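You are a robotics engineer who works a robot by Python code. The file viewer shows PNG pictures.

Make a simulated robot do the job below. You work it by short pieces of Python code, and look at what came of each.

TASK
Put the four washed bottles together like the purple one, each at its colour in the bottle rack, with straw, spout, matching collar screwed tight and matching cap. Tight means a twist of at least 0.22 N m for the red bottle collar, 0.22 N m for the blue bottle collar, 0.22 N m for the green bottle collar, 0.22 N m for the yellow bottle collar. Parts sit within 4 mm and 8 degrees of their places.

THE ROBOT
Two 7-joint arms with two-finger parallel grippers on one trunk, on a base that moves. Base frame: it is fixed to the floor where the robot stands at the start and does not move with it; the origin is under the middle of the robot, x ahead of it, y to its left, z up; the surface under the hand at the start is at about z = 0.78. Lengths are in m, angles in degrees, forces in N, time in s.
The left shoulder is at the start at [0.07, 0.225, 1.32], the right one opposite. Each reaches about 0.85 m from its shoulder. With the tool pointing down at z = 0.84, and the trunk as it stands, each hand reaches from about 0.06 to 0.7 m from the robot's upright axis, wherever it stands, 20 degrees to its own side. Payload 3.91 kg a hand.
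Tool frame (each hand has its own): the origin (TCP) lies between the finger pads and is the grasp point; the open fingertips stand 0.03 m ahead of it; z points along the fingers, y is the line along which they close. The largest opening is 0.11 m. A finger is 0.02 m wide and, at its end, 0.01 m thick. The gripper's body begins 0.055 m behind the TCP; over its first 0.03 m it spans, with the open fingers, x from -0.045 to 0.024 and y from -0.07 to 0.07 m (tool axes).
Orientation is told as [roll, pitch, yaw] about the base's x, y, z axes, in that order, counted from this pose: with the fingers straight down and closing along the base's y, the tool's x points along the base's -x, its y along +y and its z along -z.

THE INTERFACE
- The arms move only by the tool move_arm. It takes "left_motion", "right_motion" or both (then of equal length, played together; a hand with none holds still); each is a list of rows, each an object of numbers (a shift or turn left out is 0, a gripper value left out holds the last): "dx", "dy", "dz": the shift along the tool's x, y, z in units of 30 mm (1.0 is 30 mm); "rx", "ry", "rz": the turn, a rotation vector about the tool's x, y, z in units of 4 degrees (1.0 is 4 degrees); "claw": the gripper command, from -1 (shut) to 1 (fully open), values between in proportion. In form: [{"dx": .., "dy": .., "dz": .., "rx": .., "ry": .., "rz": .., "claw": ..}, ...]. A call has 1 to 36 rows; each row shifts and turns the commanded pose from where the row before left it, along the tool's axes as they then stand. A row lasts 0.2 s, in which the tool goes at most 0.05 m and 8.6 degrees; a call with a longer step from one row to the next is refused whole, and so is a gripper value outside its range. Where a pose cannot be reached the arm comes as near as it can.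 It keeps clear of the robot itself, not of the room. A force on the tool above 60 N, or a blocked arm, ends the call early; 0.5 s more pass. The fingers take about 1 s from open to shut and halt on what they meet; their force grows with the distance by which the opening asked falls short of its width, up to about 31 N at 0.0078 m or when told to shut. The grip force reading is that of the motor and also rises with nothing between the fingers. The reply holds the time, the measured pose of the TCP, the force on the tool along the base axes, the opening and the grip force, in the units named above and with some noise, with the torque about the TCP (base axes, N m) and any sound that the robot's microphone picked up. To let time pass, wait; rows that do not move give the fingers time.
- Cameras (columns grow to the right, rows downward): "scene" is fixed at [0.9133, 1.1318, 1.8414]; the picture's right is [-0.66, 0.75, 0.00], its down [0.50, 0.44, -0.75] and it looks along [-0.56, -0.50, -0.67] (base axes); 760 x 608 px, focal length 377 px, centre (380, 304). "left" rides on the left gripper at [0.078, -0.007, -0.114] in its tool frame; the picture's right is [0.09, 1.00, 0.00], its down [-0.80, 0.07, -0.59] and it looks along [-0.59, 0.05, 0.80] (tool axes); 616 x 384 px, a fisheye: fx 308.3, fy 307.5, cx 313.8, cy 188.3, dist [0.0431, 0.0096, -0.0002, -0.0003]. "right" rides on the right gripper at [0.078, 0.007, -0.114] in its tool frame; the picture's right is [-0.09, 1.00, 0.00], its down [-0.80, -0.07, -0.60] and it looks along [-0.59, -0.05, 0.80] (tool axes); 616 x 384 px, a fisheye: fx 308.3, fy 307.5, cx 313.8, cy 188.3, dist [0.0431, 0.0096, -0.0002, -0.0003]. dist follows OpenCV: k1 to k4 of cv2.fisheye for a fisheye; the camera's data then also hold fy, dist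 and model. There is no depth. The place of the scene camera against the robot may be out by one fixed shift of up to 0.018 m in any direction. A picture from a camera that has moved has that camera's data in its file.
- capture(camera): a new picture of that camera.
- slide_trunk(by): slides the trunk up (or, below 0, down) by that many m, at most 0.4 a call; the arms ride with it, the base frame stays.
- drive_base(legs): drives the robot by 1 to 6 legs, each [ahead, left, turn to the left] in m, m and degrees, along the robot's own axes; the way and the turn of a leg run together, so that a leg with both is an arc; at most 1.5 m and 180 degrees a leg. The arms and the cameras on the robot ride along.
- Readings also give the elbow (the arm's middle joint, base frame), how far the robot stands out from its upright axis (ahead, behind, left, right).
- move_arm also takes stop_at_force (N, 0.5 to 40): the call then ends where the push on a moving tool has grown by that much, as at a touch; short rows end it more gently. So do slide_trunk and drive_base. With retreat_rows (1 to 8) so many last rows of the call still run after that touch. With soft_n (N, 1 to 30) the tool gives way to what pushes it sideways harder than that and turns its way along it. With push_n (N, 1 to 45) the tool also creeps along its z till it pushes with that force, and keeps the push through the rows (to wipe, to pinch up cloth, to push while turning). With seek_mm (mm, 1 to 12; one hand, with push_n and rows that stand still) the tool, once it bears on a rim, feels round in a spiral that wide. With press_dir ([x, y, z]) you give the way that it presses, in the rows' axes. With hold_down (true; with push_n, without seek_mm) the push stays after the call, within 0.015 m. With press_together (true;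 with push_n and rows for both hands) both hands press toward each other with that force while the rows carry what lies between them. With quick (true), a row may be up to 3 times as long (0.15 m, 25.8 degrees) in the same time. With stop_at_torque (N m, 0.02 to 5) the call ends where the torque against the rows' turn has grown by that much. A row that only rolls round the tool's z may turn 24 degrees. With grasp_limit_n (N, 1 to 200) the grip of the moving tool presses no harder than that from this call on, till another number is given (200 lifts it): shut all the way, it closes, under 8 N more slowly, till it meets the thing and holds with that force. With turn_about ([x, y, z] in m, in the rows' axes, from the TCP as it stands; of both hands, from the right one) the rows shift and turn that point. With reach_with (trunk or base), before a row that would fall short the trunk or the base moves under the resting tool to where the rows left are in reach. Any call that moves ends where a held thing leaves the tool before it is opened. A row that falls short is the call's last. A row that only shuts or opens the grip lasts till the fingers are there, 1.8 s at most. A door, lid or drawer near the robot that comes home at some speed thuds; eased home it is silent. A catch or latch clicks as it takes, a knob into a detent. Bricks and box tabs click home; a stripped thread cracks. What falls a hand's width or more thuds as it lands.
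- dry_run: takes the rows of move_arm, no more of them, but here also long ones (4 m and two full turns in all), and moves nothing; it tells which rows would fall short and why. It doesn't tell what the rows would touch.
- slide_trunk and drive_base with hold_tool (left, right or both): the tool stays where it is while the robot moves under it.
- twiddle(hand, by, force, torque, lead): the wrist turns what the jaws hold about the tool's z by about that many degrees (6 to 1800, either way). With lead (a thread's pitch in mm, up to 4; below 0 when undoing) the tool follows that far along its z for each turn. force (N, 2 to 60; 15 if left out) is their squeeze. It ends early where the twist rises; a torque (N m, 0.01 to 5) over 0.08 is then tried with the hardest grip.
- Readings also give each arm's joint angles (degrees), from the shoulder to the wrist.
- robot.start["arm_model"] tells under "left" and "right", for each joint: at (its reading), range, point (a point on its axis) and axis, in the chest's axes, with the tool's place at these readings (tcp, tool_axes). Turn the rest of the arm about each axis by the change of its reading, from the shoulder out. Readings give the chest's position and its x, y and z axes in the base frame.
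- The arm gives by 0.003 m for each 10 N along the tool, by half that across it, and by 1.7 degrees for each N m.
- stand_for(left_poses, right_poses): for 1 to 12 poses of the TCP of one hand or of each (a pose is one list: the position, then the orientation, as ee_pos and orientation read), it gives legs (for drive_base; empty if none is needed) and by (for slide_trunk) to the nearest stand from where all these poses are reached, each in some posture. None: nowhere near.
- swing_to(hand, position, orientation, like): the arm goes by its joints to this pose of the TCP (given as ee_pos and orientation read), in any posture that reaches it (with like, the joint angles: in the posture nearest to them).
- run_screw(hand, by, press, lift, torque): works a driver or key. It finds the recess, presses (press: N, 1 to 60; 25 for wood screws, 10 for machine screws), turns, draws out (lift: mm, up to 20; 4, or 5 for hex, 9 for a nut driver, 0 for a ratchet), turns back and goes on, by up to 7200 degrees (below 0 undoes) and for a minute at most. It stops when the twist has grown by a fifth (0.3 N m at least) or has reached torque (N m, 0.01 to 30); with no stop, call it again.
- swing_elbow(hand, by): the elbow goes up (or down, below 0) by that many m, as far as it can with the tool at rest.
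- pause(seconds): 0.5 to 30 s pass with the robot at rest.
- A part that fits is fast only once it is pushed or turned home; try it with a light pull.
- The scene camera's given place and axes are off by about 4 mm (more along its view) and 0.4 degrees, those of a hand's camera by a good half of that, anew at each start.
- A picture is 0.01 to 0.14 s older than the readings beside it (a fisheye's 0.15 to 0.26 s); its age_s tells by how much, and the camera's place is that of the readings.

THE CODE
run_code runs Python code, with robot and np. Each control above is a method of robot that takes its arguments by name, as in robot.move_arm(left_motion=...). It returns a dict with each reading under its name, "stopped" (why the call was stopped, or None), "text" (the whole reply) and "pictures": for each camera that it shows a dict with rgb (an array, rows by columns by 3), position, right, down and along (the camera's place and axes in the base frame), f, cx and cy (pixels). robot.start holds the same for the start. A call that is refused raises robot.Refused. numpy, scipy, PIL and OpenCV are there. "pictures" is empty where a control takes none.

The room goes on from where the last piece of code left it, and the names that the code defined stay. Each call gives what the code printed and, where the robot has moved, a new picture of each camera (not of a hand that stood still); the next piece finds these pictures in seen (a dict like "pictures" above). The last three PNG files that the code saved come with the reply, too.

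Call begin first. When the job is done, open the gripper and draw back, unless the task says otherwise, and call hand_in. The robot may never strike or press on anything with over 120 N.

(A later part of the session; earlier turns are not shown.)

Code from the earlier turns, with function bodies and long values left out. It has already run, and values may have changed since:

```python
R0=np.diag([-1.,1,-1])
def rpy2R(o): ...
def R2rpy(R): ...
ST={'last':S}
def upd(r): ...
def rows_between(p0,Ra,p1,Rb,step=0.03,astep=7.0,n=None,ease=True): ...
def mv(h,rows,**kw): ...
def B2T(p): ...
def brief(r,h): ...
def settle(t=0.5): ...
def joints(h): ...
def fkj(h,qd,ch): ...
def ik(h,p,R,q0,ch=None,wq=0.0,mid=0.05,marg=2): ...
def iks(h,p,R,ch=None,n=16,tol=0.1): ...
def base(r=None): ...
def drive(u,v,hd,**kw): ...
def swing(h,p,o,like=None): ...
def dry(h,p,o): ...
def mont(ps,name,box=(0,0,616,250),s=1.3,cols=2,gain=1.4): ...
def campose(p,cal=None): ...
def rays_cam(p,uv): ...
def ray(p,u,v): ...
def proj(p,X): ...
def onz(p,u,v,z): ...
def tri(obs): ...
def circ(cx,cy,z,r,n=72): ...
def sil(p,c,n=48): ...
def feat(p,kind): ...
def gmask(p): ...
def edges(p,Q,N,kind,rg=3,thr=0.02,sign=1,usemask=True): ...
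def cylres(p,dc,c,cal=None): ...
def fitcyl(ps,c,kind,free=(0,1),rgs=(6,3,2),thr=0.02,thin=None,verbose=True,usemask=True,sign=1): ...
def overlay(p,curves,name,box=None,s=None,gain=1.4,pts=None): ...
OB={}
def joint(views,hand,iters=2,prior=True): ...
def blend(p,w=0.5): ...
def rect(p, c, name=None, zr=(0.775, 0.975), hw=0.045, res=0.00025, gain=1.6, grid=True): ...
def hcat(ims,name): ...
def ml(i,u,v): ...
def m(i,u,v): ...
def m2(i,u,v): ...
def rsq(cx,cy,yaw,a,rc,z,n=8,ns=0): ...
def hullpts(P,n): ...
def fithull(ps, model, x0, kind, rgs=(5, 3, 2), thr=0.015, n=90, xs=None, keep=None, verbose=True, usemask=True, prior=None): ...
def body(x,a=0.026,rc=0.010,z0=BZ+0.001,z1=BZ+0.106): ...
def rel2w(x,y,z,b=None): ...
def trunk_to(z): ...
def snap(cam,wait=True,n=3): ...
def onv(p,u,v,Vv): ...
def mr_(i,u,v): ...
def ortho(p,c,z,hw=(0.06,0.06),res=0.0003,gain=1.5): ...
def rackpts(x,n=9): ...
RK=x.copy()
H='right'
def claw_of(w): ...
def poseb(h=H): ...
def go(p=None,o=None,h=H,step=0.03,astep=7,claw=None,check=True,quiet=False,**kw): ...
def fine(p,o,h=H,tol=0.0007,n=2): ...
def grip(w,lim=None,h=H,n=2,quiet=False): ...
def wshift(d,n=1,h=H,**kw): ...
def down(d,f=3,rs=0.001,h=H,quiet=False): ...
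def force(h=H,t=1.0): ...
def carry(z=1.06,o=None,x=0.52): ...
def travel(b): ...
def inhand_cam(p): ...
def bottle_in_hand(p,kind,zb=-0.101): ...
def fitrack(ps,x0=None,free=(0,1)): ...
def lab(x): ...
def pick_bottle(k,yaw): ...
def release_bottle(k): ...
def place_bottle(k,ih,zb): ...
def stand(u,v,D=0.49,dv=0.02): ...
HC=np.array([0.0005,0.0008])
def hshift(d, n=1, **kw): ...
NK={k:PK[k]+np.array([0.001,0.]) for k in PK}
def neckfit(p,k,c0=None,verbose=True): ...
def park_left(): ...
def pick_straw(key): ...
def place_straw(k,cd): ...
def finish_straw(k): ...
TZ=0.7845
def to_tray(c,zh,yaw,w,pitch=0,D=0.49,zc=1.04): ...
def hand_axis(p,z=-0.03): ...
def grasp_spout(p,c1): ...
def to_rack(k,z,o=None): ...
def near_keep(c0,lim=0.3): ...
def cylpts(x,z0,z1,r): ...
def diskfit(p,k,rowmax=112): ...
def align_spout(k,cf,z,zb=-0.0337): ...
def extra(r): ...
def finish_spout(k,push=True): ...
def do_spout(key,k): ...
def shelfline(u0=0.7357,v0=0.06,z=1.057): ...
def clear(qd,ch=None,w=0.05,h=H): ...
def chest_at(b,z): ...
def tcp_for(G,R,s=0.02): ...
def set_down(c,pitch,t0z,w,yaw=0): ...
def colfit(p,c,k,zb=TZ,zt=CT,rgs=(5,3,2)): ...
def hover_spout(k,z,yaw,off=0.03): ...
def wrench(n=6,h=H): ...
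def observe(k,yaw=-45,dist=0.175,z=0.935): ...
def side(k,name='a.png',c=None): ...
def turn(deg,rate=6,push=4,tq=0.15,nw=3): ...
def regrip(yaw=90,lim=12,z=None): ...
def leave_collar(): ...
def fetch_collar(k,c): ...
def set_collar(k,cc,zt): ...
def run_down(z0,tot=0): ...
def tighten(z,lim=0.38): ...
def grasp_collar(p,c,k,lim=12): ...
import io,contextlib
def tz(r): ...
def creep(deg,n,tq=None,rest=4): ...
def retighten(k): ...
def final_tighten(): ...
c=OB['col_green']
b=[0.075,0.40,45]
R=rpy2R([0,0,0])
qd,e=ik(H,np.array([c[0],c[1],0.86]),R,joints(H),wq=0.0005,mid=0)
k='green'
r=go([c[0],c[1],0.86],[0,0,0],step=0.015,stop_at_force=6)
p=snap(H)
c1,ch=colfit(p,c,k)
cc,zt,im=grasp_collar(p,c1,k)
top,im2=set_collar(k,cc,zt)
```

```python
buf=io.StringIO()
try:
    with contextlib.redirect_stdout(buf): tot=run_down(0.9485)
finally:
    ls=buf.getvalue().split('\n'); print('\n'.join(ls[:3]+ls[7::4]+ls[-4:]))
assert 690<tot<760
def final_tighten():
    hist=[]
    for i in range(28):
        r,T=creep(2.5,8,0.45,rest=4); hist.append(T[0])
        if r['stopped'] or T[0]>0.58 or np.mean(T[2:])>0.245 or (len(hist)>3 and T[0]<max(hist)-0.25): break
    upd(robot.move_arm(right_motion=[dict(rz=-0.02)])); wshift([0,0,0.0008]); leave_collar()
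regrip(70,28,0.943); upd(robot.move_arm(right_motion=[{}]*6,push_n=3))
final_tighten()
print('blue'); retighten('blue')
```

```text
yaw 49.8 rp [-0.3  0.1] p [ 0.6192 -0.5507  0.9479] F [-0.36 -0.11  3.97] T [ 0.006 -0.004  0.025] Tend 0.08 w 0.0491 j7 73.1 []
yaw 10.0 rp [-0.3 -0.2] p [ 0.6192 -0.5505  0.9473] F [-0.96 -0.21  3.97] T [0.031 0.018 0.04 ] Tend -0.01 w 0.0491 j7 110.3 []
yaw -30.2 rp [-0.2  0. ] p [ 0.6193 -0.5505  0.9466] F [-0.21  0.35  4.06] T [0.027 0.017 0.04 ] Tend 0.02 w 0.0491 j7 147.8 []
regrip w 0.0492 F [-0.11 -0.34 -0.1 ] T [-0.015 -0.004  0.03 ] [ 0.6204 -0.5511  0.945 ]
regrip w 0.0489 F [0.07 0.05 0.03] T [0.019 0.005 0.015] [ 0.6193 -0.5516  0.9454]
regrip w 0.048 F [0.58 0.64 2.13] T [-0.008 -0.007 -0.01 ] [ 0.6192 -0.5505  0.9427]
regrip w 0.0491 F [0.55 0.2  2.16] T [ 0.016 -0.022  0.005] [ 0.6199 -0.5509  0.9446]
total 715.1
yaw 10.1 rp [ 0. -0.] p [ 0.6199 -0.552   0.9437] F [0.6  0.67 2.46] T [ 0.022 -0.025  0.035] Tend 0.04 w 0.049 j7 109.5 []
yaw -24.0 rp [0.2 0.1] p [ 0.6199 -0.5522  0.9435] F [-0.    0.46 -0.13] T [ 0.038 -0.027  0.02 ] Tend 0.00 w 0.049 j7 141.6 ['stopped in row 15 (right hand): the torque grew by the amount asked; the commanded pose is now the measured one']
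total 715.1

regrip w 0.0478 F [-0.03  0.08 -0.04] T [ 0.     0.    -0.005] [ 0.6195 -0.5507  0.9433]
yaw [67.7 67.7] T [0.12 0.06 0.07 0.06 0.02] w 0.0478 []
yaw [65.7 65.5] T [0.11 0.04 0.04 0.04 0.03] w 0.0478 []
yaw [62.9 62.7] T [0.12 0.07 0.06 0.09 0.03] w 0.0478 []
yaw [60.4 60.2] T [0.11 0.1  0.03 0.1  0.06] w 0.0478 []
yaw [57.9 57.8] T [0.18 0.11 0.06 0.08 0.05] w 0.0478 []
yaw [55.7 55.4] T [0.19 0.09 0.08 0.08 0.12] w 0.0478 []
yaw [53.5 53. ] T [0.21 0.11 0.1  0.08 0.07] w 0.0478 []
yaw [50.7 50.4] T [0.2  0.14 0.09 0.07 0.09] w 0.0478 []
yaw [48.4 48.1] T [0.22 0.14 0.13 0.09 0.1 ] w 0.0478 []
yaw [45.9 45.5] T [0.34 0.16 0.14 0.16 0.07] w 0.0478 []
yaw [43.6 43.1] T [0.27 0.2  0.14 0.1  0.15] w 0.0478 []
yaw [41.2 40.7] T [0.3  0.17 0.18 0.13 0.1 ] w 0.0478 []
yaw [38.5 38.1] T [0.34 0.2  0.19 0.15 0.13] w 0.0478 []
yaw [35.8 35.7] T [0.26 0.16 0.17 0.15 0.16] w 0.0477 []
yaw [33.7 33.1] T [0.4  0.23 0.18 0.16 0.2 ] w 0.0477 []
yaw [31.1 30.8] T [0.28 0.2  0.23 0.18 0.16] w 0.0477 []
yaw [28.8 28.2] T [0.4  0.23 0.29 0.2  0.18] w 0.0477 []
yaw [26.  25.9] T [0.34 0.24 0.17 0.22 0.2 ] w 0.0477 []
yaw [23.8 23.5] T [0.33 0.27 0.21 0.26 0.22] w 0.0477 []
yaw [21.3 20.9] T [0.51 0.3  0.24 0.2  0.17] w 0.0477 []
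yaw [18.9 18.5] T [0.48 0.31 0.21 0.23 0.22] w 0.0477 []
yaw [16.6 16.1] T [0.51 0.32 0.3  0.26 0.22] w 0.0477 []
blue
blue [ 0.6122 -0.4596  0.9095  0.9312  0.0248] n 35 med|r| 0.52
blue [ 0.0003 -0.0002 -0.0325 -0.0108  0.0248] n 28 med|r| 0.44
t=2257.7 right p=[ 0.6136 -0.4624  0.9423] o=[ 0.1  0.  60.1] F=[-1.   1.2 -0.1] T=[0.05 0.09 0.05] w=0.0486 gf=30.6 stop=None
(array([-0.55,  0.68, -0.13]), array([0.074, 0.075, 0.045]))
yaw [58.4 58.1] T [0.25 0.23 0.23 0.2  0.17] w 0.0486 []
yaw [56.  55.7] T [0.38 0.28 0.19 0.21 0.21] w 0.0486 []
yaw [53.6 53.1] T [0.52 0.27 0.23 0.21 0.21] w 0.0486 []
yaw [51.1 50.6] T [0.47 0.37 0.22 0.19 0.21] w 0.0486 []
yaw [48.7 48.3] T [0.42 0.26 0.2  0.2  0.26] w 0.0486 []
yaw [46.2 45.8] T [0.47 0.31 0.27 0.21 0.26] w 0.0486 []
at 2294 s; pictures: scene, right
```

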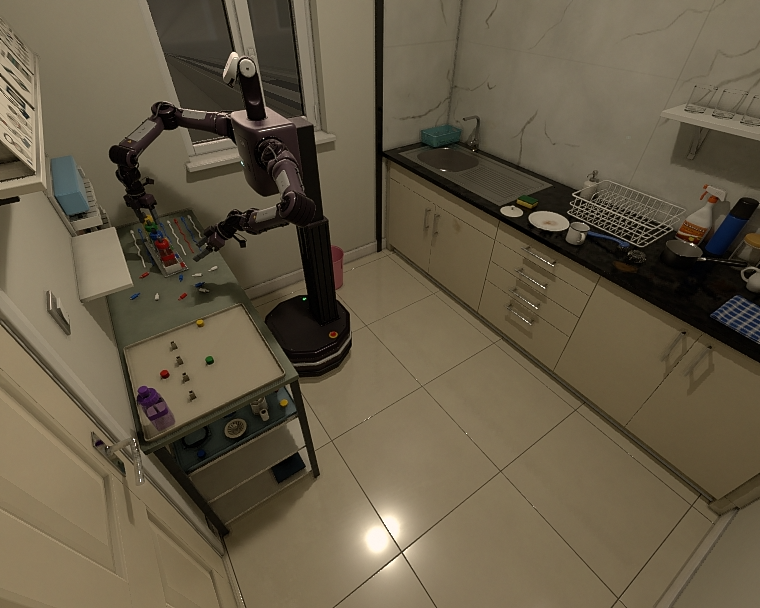

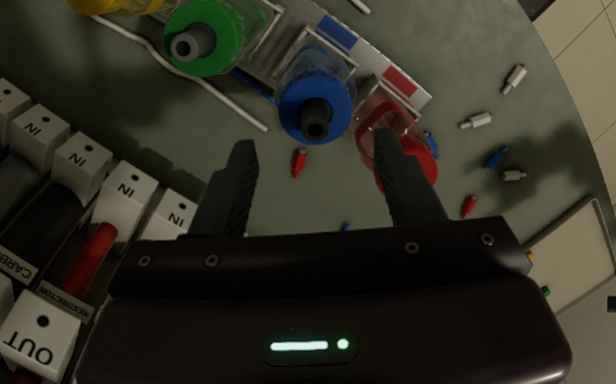

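```python
KT=0.8035
def capfit(p,c,k,zb=TZ,rgs=(5,3,2),**kw):
    c1,_=fitcyl([p],[c[0],c[1],zb+0.0007,zb+(KT-TZ)-0.0015,0.0118],k,rgs=rgs,**kw); return c1
def grasp_cap(p,c,k,lim=28):
    d=np.array(c[:2])-hand_axis(p)[:2]
    grip(0.036,quiet=True); settle(); wshift([*d,0]); settle()
    r=wshift([0,0,0.8185-p['tcp'][2]],12,stop_at_force=4); assert not r['stopped']
    t,R=poseb(); o=R2rpy(R)
    if np.abs(o[:2]).max()>0.25: mv(H,rows_between(t,R,t,rpy2R([0,0,o[2]])))
    p=snap(H); a=inhand_cam(p); zb=TZ-p['tcp'][2]; print(p['tcp'])
    c1=capfit(a,[0,0],k,zb); d=c1[:2]-HC; assert np.abs(d).max()<0.004
    hshift([*d,0]); settle()
    r=grip(0,lim); assert 0.020<r['right_grip_width']<0.027
    r=wshift([0,0,0.04],5); p=snap(H,n=4); a=inhand_cam(p)
    c1=capfit(a,HC,k,zb,rgs=(3,2),usemask=False)
    return c1[:2],zb,overlay(a,[circ(c1[0],c1[1],zb,0.012,30),circ(c1[0],c1[1],zb+0.019,0.012,30)],None,(265,100,365,200),6,gain=1.5)
k='yellow'; c=OB['cap_'+k]
to_tray(c,0.86,90,0.05)
p=snap(H); c1=capfit(p,c,k); assert np.abs(c1[:2]-c[:2]).max()<0.004
cc,zb,im=grasp_cap(p,c1,k); print(cc,zb)
to_rack(k,1.04); go([*NK[k],1.03],[0,0,RK[2]],quiet=True)
p,s,e=hover_spout(k,1.008,RK[2],0.02)
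hcat([im,overlay(p,[circ(*s,0.9575,0.0045,12),circ(*s,0.932,0.025,30)],None,(245,40,385,190),4,gain=1.6)],'a.png')
```

```text
base [0.0372 0.3128 0.    ] stop None t 2300.5
[88.6, 28.4, -125.2, 68.6, -55.3, 11.2, 44.0]
yellow [0.5985 0.0732 0.7852 0.802  0.0118] n 36 med|r| 0.26
[0.5988 0.0726 0.8167]
yellow [-0.0003  0.0008 -0.0315 -0.0147  0.0118] n 35 med|r| 0.31
t=2315.0 right p=[0.5986 0.0708 0.8183] o=[ 0.2 -0.2 89.9] F=[ 0.5 -0.8 -0.1] T=[ 0.01 -0.01 -0.01] w=0.0237 gf=31.0 stop=None
yellow [ 0.0007  0.0007 -0.0315 -0.0147  0.0118] n 40 med|r| 0.58
[0.0007 0.0007] -0.03217306564450617
base [ 0.0806 -0.2764  0.3   ] stop None t 2327.0
dark [ 0.6262 -0.6387  0.9575  0.9575  0.0045] n 48 med|r| 0.1
at 2332 s; pictures: scene, right, left, a.png
```

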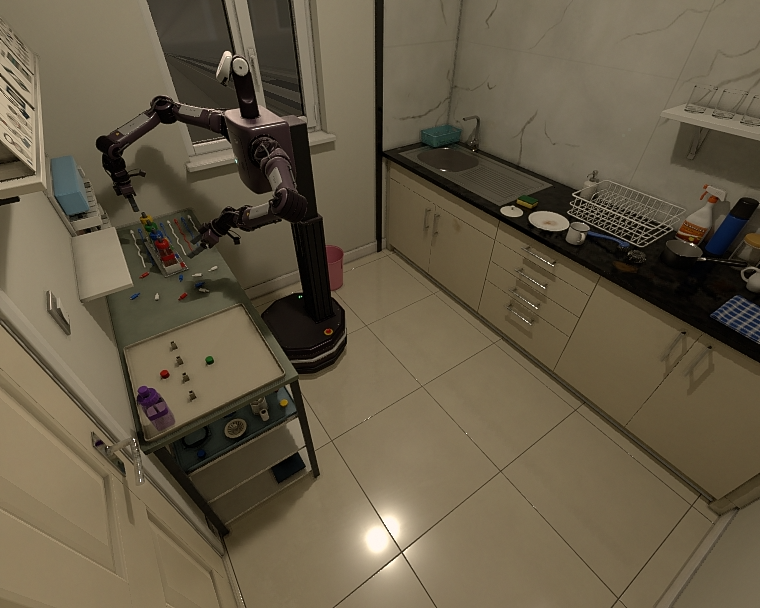

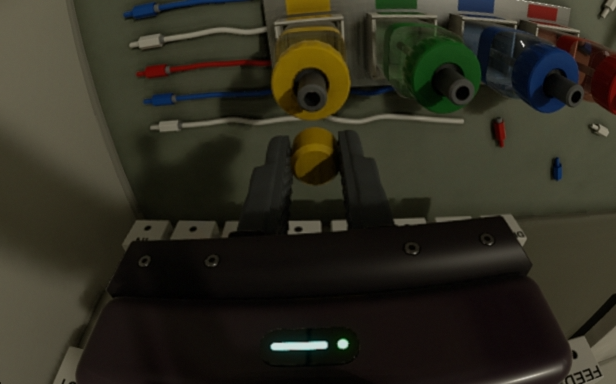

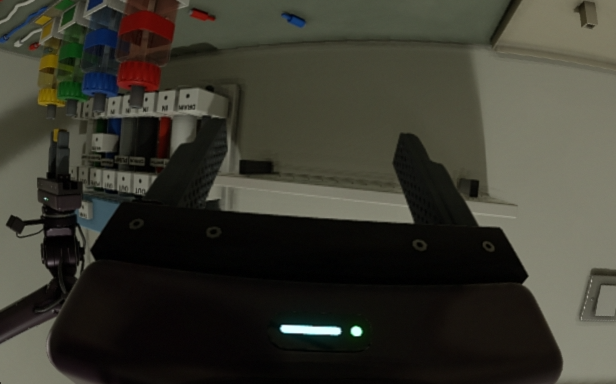

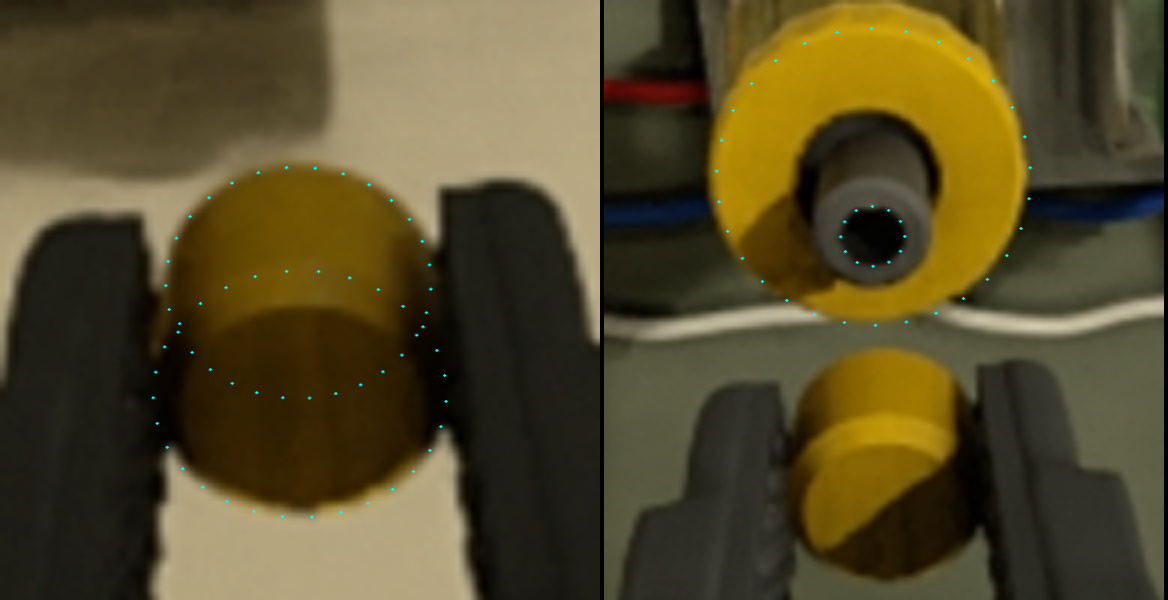

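```python
def over_spout(p,s,cc,zb):
    cp=p['tcp']+p['R']@R0@np.r_[cc,zb]; wshift([*(s-cp[:2]),0.998-p['tcp'][2]],4); t,R=poseb()
    e=s-(t+R@R0@np.r_[cc,zb])[:2]; print('err mm',e*1000,R2rpy(R))
    if np.linalg.norm(e)>0.0008: wshift([*(e*0.6),0]); settle()
    r=down(0.027,3,0.001); t,R=poseb(); print('cap bottom',t[2]+zb,extra(r)[1:]); return t[2]+zb
cc=np.array([0.0004,0.0007])
z=over_spout(p,s,cc,zb)
r=upd(robot.move_arm(right_motion=[{}]*8,push_n=4)); print(wrench(3),poseb()[0][2]+zb,extra(r))
p=snap(H); overlay(p,[],'a.png',(255,70,375,200),6,gain=1.6)
```

```text
err mm [-0.6006  0.6033] [-0.1938  0.2335  4.5389]
t=2339.9 right p=[ 0.6262 -0.6398  0.975 ] o=[-0.1  0.2  4.5] F=[-0.4  0.8  0.2] T=[ 0.08 -0.08  0.01] w=0.0237 gf=31.0 stop=stopped in row 26 (right hand): the force on the tool changed by as much as was asked; the commanded pose now lies on the row's line, as far along as the tool got
   !! heard: snap
cap bottom 0.9430010768839269 ["stopped in row 26 (right hand): the force on the tool changed by as much as was asked; the commanded pose now lies on the row's line, as far along as the tool got"]
(array([-0.64,  0.88,  3.75]), array([0.124, 0.   , 0.   ])) 0.942452152238736 []
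at 2345 s; pictures: scene, right, a.png
```

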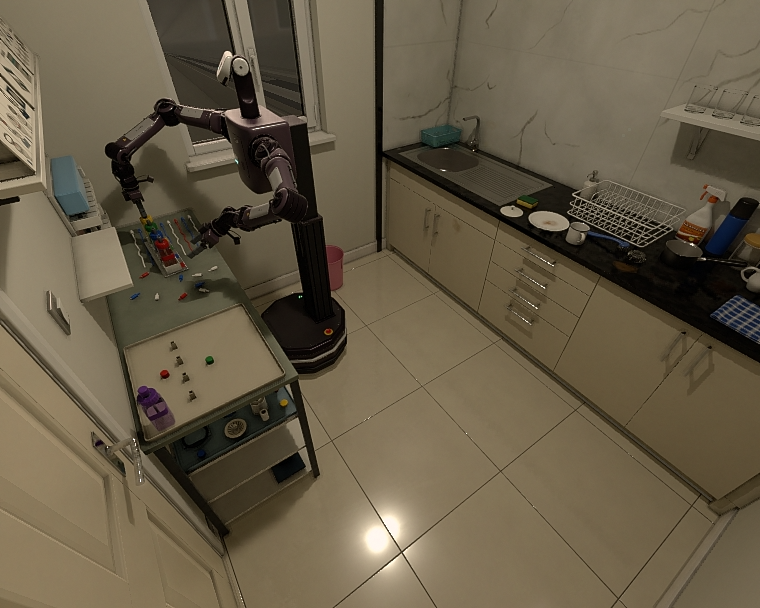

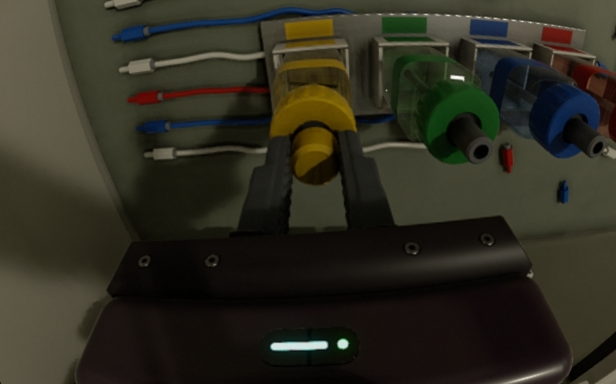

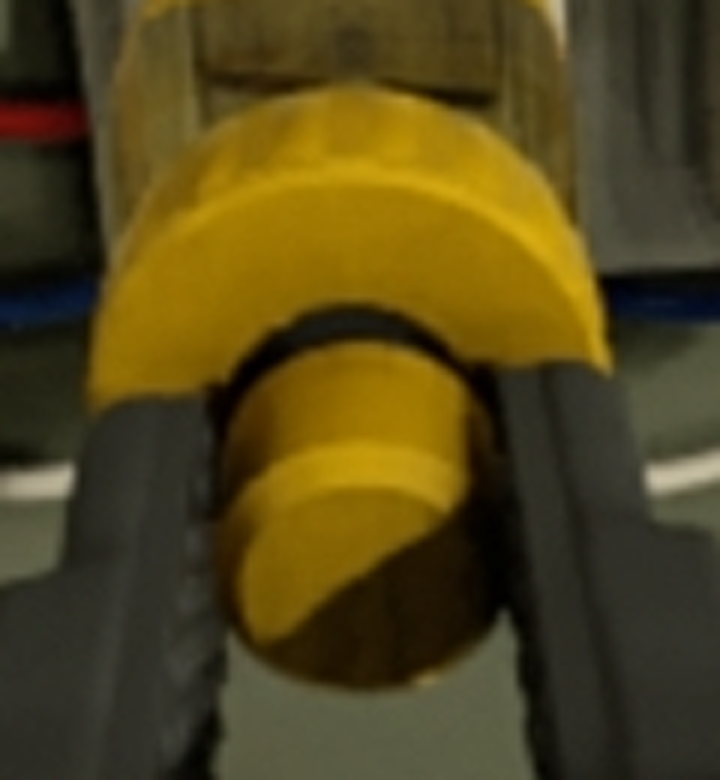

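```python
def finish_cap(k,zb):
    r=upd(robot.move_arm(right_motion=[{}]*10,push_n=12)); brief(r,H); print('cap bottom',poseb()[0][2]+zb,extra(r))
    wshift([0,0,0.0032]); grip(0.04,quiet=True); wshift([0,0,0.06],5)
    p=snap(H); return overlay(p,[],None,(255,30,375,160),4,gain=1.6)
def mount_cap(k,cc,zb):
    to_rack(k,1.04); go([*NK[k],1.03],[0,0,RK[2]],quiet=True)
    p,s,e=hover_spout(k,1.008,RK[2],0.02); assert np.abs(s-NK[k]).max()<0.004
    z=over_spout(p,s,cc,zb); assert z<0.946,z
    return finish_cap(k,zb)
def fetch_cap(k,c,yaw):
    to_tray(c,0.86,yaw,0.05)
    p=snap(H); c1=capfit(p,c,k); assert np.abs(c1[:2]-c[:2]).max()<0.004
    return grasp_cap(p,c1,k)
ims=[finish_cap('yellow',zb)]
try:
    cc,zb,im=fetch_cap('green',OB['cap_green'],10); ims.append(im); print(cc,zb)
    ims.append(mount_cap('green',cc,zb))
finally: hcat(ims,'a.png')
```

```text
t=2346.8 right p=[ 0.6266 -0.6402  0.9748] o=[-0.1  0.   4.5] F=[-1.1  0.8 12.1] T=[0.11 0.03 0.04] w=0.0237 gf=31.3 stop=None
cap bottom 0.9424307249881262 []
base [ 0.0721  0.5312 -0.5   ] stop None t 2359.3
[86.9, 32.3, -122.4, 70.4, -56.5, 8.2, 120.8]
green [0.6201 0.2783 0.7852 0.802  0.0118] n 47 med|r| 0.33
[0.6218 0.2777 0.8186]
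green [-0.0007  0.0001 -0.0334 -0.0166  0.0118] n 40 med|r| 0.33
t=2372.6 right p=[0.6201 0.2787 0.8191] o=[-0.1  0.1  9.8] F=[-0.5 -0.3 -0.4] T=[-0.01  0.02  0.01] w=0.0235 gf=31.3 stop=None
green [ 0.0003  0.0008 -0.0334 -0.0166  0.0118] n 46 med|r| 0.53
[0.0003 0.0008] -0.034145191083395976
base [ 0.0703 -0.2429 -1.1   ] stop None t 2383.1
dark [ 0.6204 -0.5513  0.9575  0.9575  0.0045] n 48 med|r| 0.06
err mm [ 0.9572 -1.4651] [0.3266 0.33   4.6843]
t=2395.4 right p=[ 0.6205 -0.5525  0.9765] o=[0.4 0.3 4.6] F=[0.1 0.4 0.2] T=[0.08 0.03 0.  ] w=0.0235 gf=31.3 stop=stopped in row 25 (right hand): the force on the tool changed by as much as was asked; the commanded pose now lies on the row's line, as far along as the tool got
   !! heard: snap
cap bottom 0.9425196814917529 ["stopped in row 25 (right hand): the force on the tool changed by as much as was asked; the commanded pose now lies on the row's line, as far along as the tool got"]
t=2398.0 right p=[ 0.6198 -0.5512  0.975 ] o=[-0.1  0.   4.1] F=[-0.4  0.7 12.2] T=[0.08 0.03 0.  ] w=0.0234 gf=30.6 stop=None
cap bottom 0.9414256701152589 []
at 2403 s; pictures: scene, right, left, a.png
```

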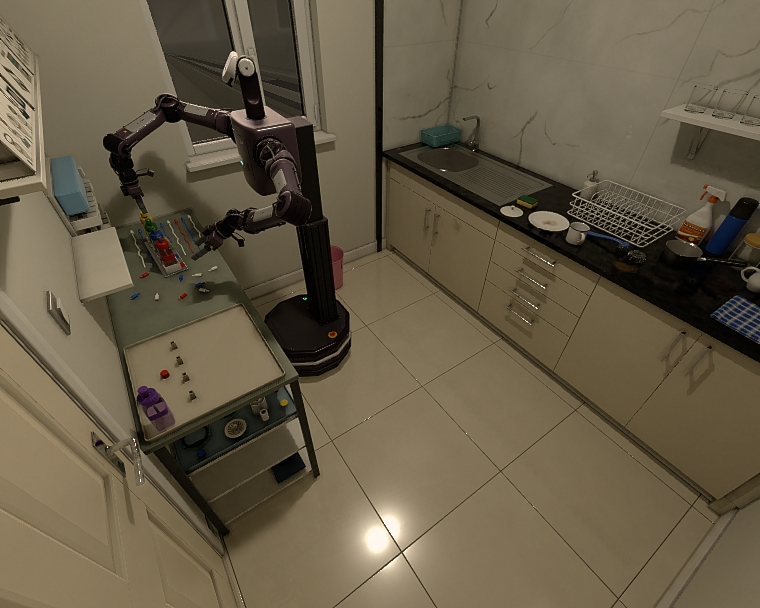

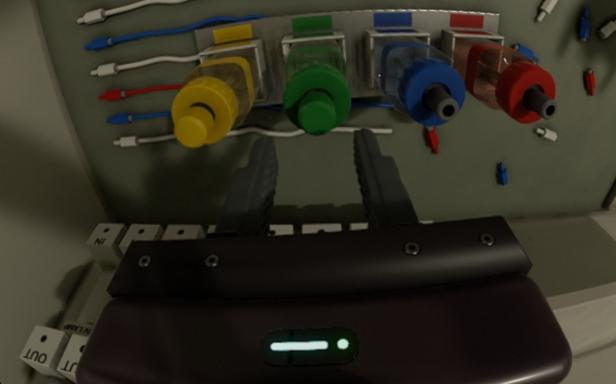

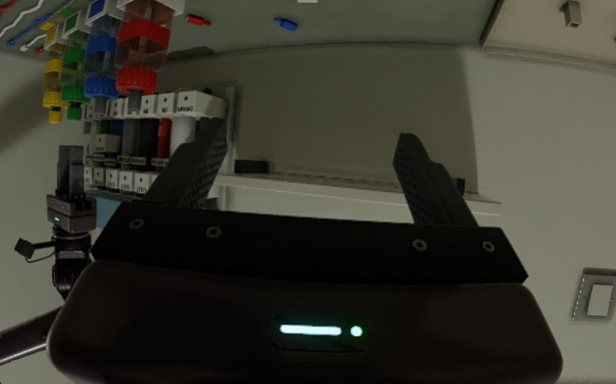

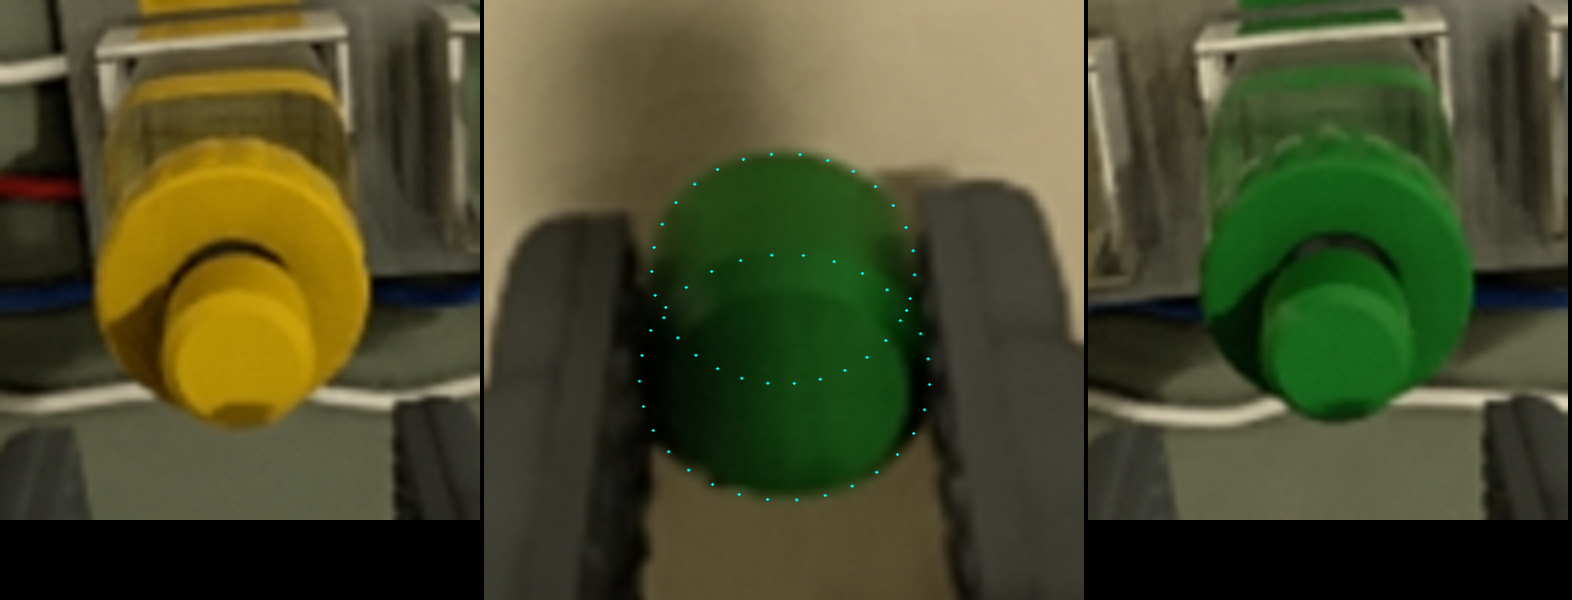

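```python
k='red'; c=OB['cap_red']
carry(z=1.04); travel([0.075,0.44,0]); travel([0.075,0.44,35]); trunk_to(1.28)
r=upd(robot.swing_elbow(hand=H,by=-0.05)); print(joints(H))
go([0.68,0.36,0.94],[0,0,20],claw=claw_of(0.05)); print(joints(H),clear(joints(H)))
r=go([c[0],c[1],0.86],[0,0,5],step=0.02); print(joints(H),clear(joints(H)))
p=snap(H); c1=capfit(p,c,k); assert np.abs(c1[:2]-c[:2]).max()<0.004
cb=capfit(p,OB['cap_blue'],'blue'); pb=p
cc,zb,im=grasp_cap(p,c1,k); print(cc,zb)
go([0.68,0.36,0.94],[0,0,20],quiet=True); drive(0.0,0.44,base()[2]); trunk_to(1.30); carry(z=1.02)
hcat([im,mount_cap(k,cc,zb)],'a.png')
```

```text
base [ 0.0703  0.436  -0.8   ] stop None t 2408.2
base [ 0.0775  0.4429 34.6   ] stop None t 2410.4
[99.9, 44.7, -103.9, 90.6, -83.0, 6.9, 115.2]
t=2415.7 right p=[0.679  0.3605 0.9393] o=[ 0.   0.3 20.2] F=[ 0.4 -0.3  0. ] T=[-0.01  0.02  0.  ] w=0.0503 gf=0.0 stop=None
[104.4, 69.8, -121.7, 96.4, -71.5, 3.0, 130.1] {'purple': 0.071}
t=2418.3 right p=[0.7637 0.2564 0.8617] o=[-0.2 -0.4  5.1] F=[-0.1  0.7 -0.2] T=[ 0.01 -0.02  0.  ] w=0.0503 gf=0.0 stop=None
[89.9, 66.9, -122.5, 67.6, -59.0, 11.4, 123.6] {'wall': 0.074, 'switch': 0.069, 'purple': 0.084}
red [0.7646 0.2556 0.7852 0.802  0.0118] n 47 med|r| 0.39
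no edges
[0.7642 0.254  0.8171]
red [ 0.0005  0.0018 -0.0319 -0.0151  0.0118] n 37 med|r| 0.34
t=2427.7 right p=[0.7636 0.2551 0.8171] o=[0.1 0.2 4.7] F=[-0.2 -0.9 -0.3] T=[ 0.04 -0.02 -0.05] w=0.0235 gf=30.9 stop=None
red [ 0.0008  0.0007 -0.0319 -0.0151  0.0118] n 37 med|r| 0.39
[0.0008 0.0007] -0.03255249647234992
base [ 0.0023  0.4384 34.8   ] stop None t 2433.7
base [ 0.0618 -0.1273 -0.1   ] stop None t 2446.5
dark [ 0.6079 -0.3715  0.9575  0.9575  0.0045] n 48 med|r| 0.08
err mm [0.9901 0.4741] [ 0.0017 -0.0699  4.4888]
t=2457.9 right p=[ 0.6065 -0.3715  0.975 ] o=[-0.  -0.2  4.5] F=[ 0.8 -0.8  0.1] T=[ 0.03 -0.03 -0.01] w=0.0235 gf=30.8 stop=stopped in row 27 (right hand): the force on the tool changed by as much as was asked; the commanded pose now lies on the row's line, as far along as the tool got
   !! heard: snap
cap bottom 0.9420889663362321 ["stopped in row 27 (right hand): the force on the tool changed by as much as was asked; the commanded pose now lies on the row's line, as far along as the tool got"]
t=2460.7 right p=[ 0.6071 -0.3713  0.9735] o=[-0.1 -0.4  4.5] F=[ 1.1 -1.5 11.4] T=[-0.09  0.06  0.01] w=0.0235 gf=30.7 stop=None
cap bottom 0.9413417841265946 []
at 2465 s; pictures: scene, right, left, a.png
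```

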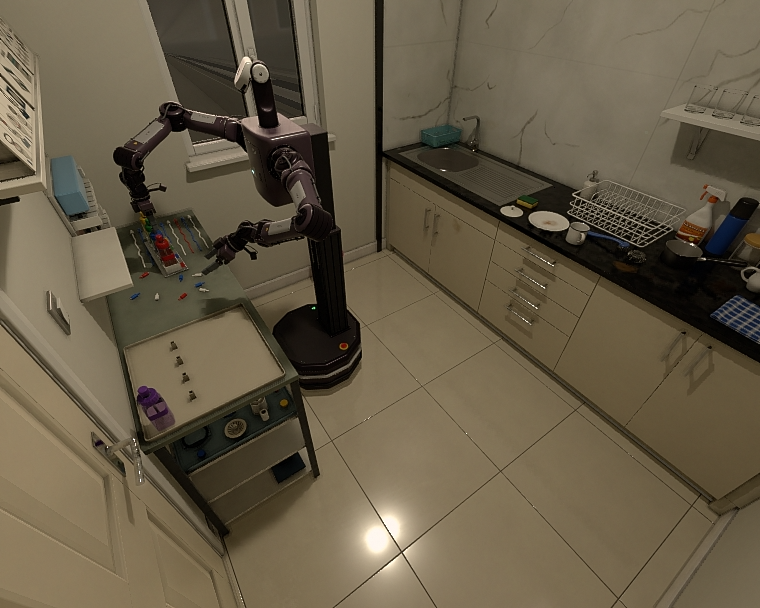

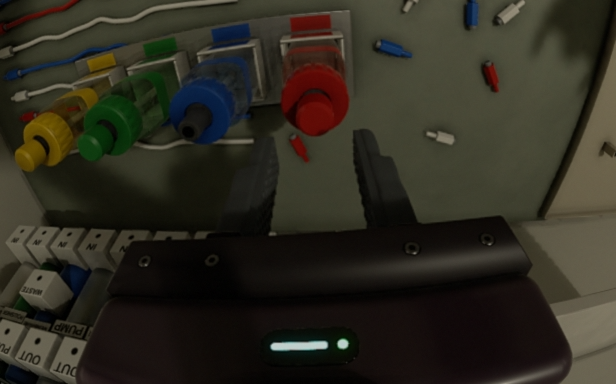

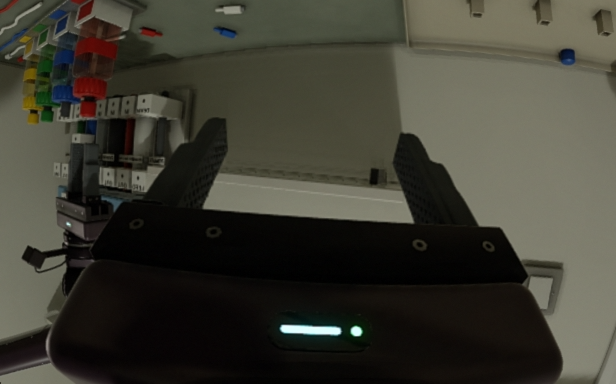

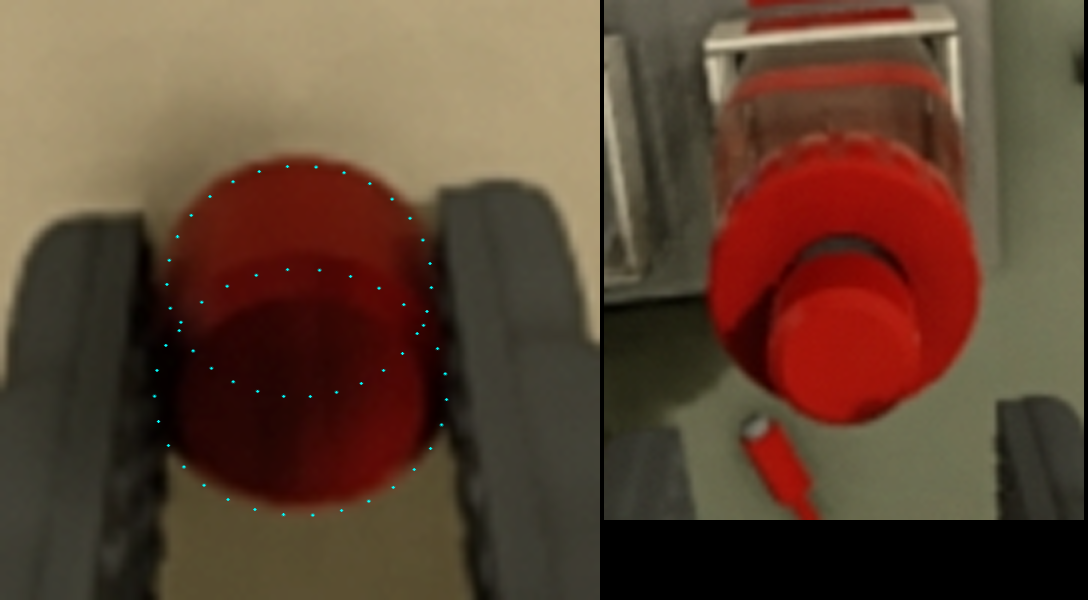

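```python
c=OB['cap_blue']; G0=np.array([c[0],c[1],0.7965]); o=[0,-28,8]; R=rpy2R(o); b=[0.075,0.47,35]
qd=np.array([90,65,-115,75,-55,0,120.])
for s_ in (0.13,0.08,0.025):
    qd,e=ik(H,G0-s_*R[:,2],R,qd,chest_at(b,1.26),wq=0.0005); print('  ',qd.round(0),round(e,2),clear(qd,chest_at(b,1.26),0.04))
carry(z=1.04); travel([0.075,0.47,0]); travel(b); trunk_to(1.26)
r=upd(robot.swing_elbow(hand=H,by=-0.05)); print(joints(H))
go([0.66,0.36,0.94],[0,-5,20],claw=claw_of(0.042)); print(joints(H),clear(joints(H)))
go([0.74,0.29,0.90],[0,-20,10],step=0.02); print(joints(H),clear(joints(H)))
r=go(tcp_for(G0,R,0.085),o,step=0.012,stop_at_force=6); print(joints(H),clear(joints(H)))
p=snap(H,n=4); c1=capfit(p,c,'blue')
overlay(p,[circ(c1[0],c1[1],TZ,0.012,30),circ(c1[0],c1[1],KT,0.012,30)],'a.png',(215,40,465,190),5,gain=1.8)
```

```text
[ 78.  84. -98.  93. -46. -18. 121.] 0.0 {'wall': 0.069, 'purple': 0.028}
   [ 64.  77. -89.  83. -41. -17. 118.] 0.0 {'wall': 0.045, 'purple': 0.02}
   [ 54.  69. -81.  69. -36. -15. 112.] 0.0 {'wall': 0.02, 'purple': 0.016}
base [0.0729 0.4689 0.2   ] stop None t 2470.4
base [ 0.0688  0.4678 35.7   ] stop None t 2472.3
[101.1, 43.2, -105.8, 90.5, -81.7, 7.8, 117.1]
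t=2478.1 right p=[0.6605 0.3611 0.9407] o=[-0.  -5.1 19.9] F=[ 0.2 -0.3  0.3] T=[-0.02 -0.01  0.03] w=0.0418 gf=0.1 stop=None
[106.5, 82.0, -119.4, 105.8, -72.8, -4.5, 128.7] {'purple': 0.093}
t=2480.6 right p=[0.7389 0.2902 0.8991] o=[ -0.1 -20.   10.1] F=[-0.1 -0.2  0.1] T=[0.   0.02 0.  ] w=0.0418 gf=0.2 stop=None
[98.9, 89.9, -120.7, 96.9, -50.9, -13.1, 119.8] {'purple': 0.061}
t=2484.7 right p=[0.8077 0.3195 0.871 ] o=[  0.1 -27.8   8.1] F=[0.1 0.2 0. ] T=[ 0.    0.03 -0.02] w=0.0418 gf=0.0 stop=None
[90.9, 77.6, -121.7, 84.5, -36.1, -13.0, 123.3] {'wall': 0.048, 'purple': 0.025}
blue [0.8452 0.3253 0.7852 0.802  0.0118] n 38 med|r| 0.21
at 2485 s; pictures: scene, right, left, a.png
```

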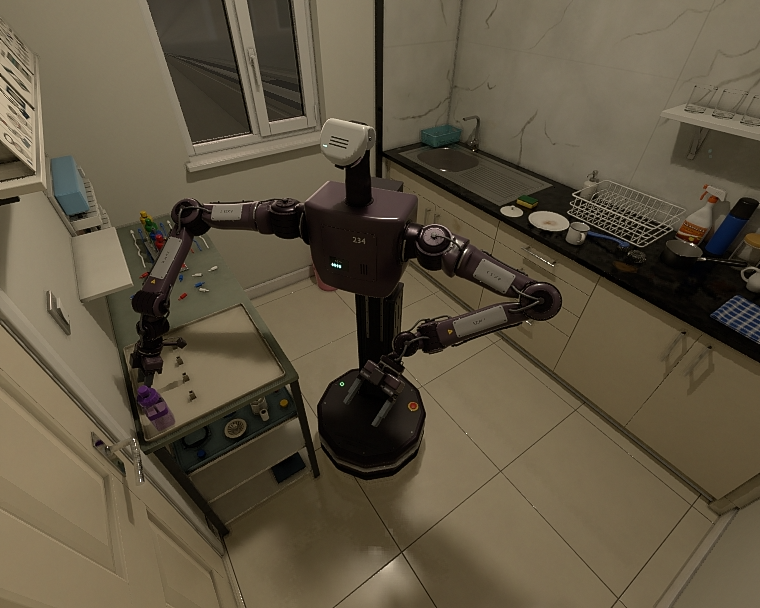

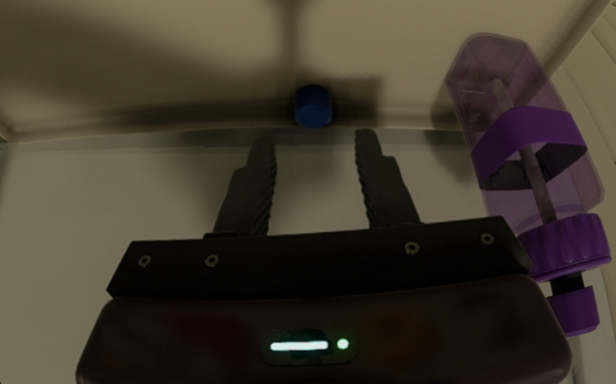

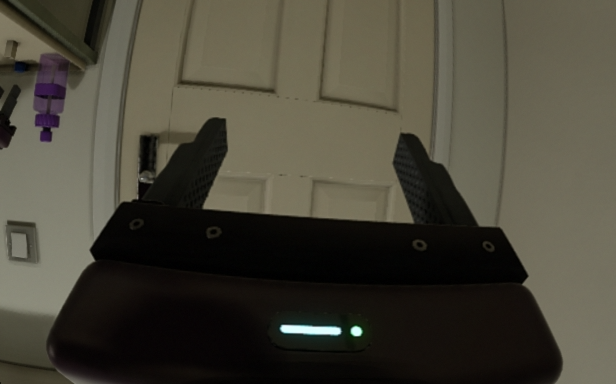

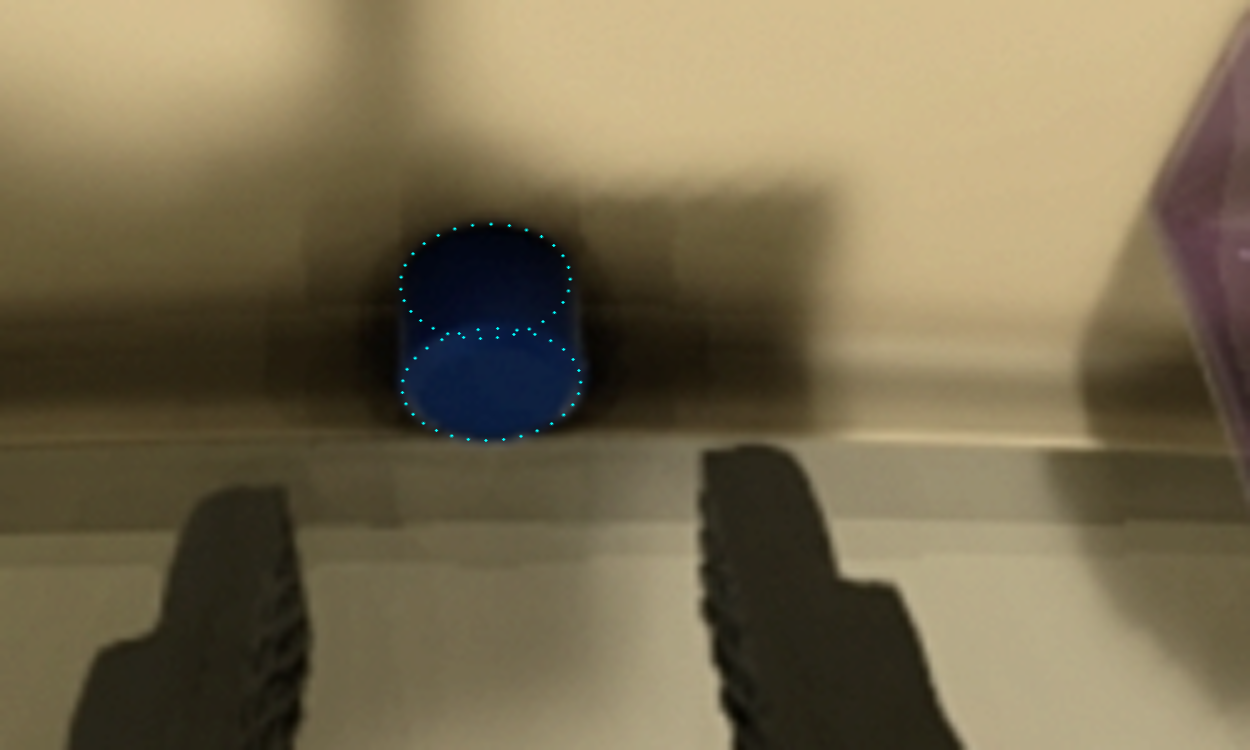

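```python
o=[0,-28,3]; R=rpy2R(o); G0=np.array([0.8438,0.3253,0.7975])
grip(0.036,quiet=True)
r=go(tcp_for(G0,R,0.06),o,step=0.008,stop_at_force=4); assert not r['stopped']; print(clear(joints(H),w=0.036))
r=go(tcp_for(G0,R,0.025),o,step=0.003,stop_at_force=3.5); assert not r['stopped']; print(clear(joints(H),w=0.036))
t0,Rg=poseb()
r=grip(0,15); assert 0.02<r['right_grip_width']<0.027
wshift(np.array([0,0,0.004])-0.01*R[:,2],3); r=wshift(-0.08*R[:,2]+[0,-0.01,0],8,stop_at_force=6); assert not r['stopped']
go([0.70,0.29,0.92],[0,-28,15],step=0.02)
pp=snap(H)
drive(-0.09,0.50,base()[2]); drive(-0.09,0.50,0)
set_down([0.55,0.26],-28,t0[2],0.04)
go([0.50,0.26,0.88],[0,0,10],quiet=True); drive(-0.02,0.50,0)
go([0.552,0.26,0.86],[0,0,10],claw=claw_of(0.05),quiet=True)
p=snap(H); c1=capfit(p,[0.552,0.26],'blue')
hcat([overlay(pp,[],None,(215,40,415,200),3,gain=1.6),overlay(p,[circ(c1[0],c1[1],TZ,0.012,30),circ(c1[0],c1[1],KT,0.012,30)],None,(215,40,415,200),3,gain=1.6)],'a.png')
```

```text
t=2488.3 right p=[0.8146 0.3232 0.8503] o=[ -0.  -28.3   2.9] F=[-0.3 -0.6 -0.5] T=[0.02 0.   0.  ] w=0.0358 gf=0.0 stop=None
{'wall': 0.043, 'purple': 0.021}
t=2491.7 right p=[0.8328 0.3238 0.8184] o=[  0.1 -28.2   2.5] F=[-0.   0.5 -1.1] T=[-0.   -0.03  0.  ] w=0.0358 gf=0.1 stop=None
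{'wall': 0.027, 'purple': 0.018}
t=2493.8 right p=[0.8328 0.324  0.8181] o=[ -0.  -27.9   2.5] F=[-0.1  0.2  0.6] T=[0.02 0.   0.05] w=0.0241 gf=15.5 stop=None
t=2500.7 right p=[0.7    0.2881 0.9196] o=[ -0.1 -28.1  15.3] F=[-0.4 -0.1  0.4] T=[0.   0.   0.01] w=0.0241 gf=15.3 stop=None
base [-0.082   0.4969 35.8   ] stop None t 2503.2
base [-0.0907  0.5047 -0.4   ] stop None t 2505.5
[90.6, 42.9, -109.5, 84.0, -49.4, -15.9, 128.4]
t=2514.3 right p=[0.5378 0.2594 0.8272] o=[ -0.3 -27.9   0.1] F=[-1.  -0.4 -0.4] T=[-0.04 -0.02  0.  ] w=0.0241 gf=15.2 stop=None
t=2517.8 right p=[0.5381 0.2596 0.8179] o=[ -0.2 -27.9   0. ] F=[ 0.2 -1.2  0. ] T=[-0.03 -0.01 -0.03] w=0.0241 gf=15.2 stop=stopped in row 13 (right hand): the force on the tool changed by as much as was asked; the commanded pose now lies on the row's line, as far along as the tool got
t=2519.4 right p=[0.5381 0.2591 0.8193] o=[  0.2 -28.2  -0.3] F=[-0.5 -0.   0.1] T=[ 0.01 -0.02 -0.02] w=0.0403 gf=0.1 stop=None
base [-0.0233  0.4979 -0.2   ] stop None t 2524.3
blue [0.5521 0.2591 0.7852 0.802  0.0118] n 47 med|r| 0.47
at 2526 s; pictures: scene, right, left, a.png
```

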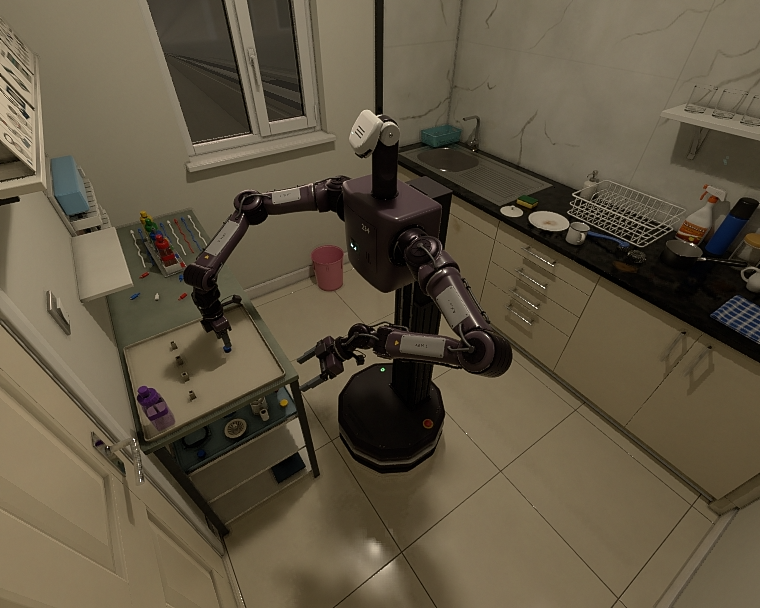

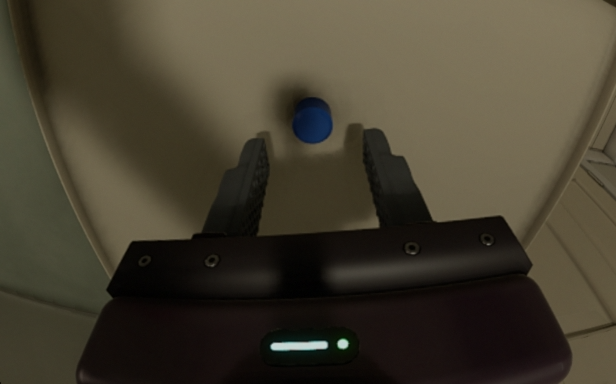

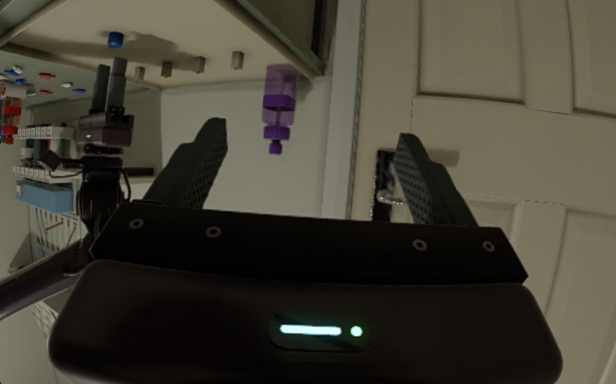

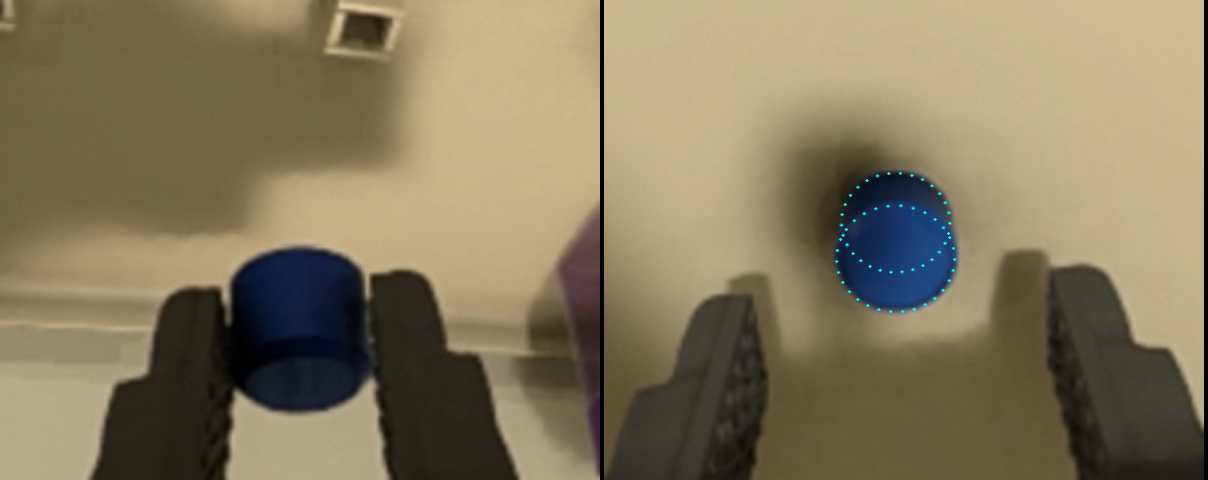

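```python
cc,zb,im=grasp_cap(p,c1,'blue'); trunk_to(1.30); hcat([im,mount_cap('blue',cc,zb)],'a.png')
```

```text
[0.551  0.2588 0.8194]
blue [ 0.0007  0.0011 -0.0342 -0.0174  0.0118] n 37 med|r| 0.41
t=2535.5 right p=[0.5517 0.2579 0.8179] o=[ 0.   0.1 10.2] F=[-0.1 -0.   0.3] T=[ 0.03  0.01 -0.01] w=0.0239 gf=30.9 stop=None
blue [ 0.0013  0.0008 -0.0342 -0.0174  0.0118] n 37 med|r| 0.41
base [ 0.0712 -0.2078  0.7   ] stop None t 2547.2
dark [ 0.6143 -0.4606  0.9575  0.9575  0.0045] n 48 med|r| 0.11
err mm [1.6228 0.8183] [-0.1263 -0.0282  4.1057]
t=2558.6 right p=[ 0.613  -0.4621  0.9762] o=[-0.1  0.   4.1] F=[-0.1  0.5  1. ] T=[0.07 0.02 0.  ] w=0.0239 gf=31.3 stop=stopped in row 24 (right hand): the force on the tool changed by as much as was asked; the commanded pose now lies on the row's line, as far along as the tool got
   !! heard: snap
cap bottom 0.940790333129863 ["stopped in row 24 (right hand): the force on the tool changed by as much as was asked; the commanded pose now lies on the row's line, as far along as the tool got"]
t=2561.3 right p=[ 0.6133 -0.4617  0.9761] o=[ 0.  -0.2  4.1] F=[-1.  -1.1 12.4] T=[-0.06  0.06  0.02] w=0.0239 gf=30.9 stop=None
cap bottom 0.94074006989333 []
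at 2566 s; pictures: scene, right, left, a.png
```

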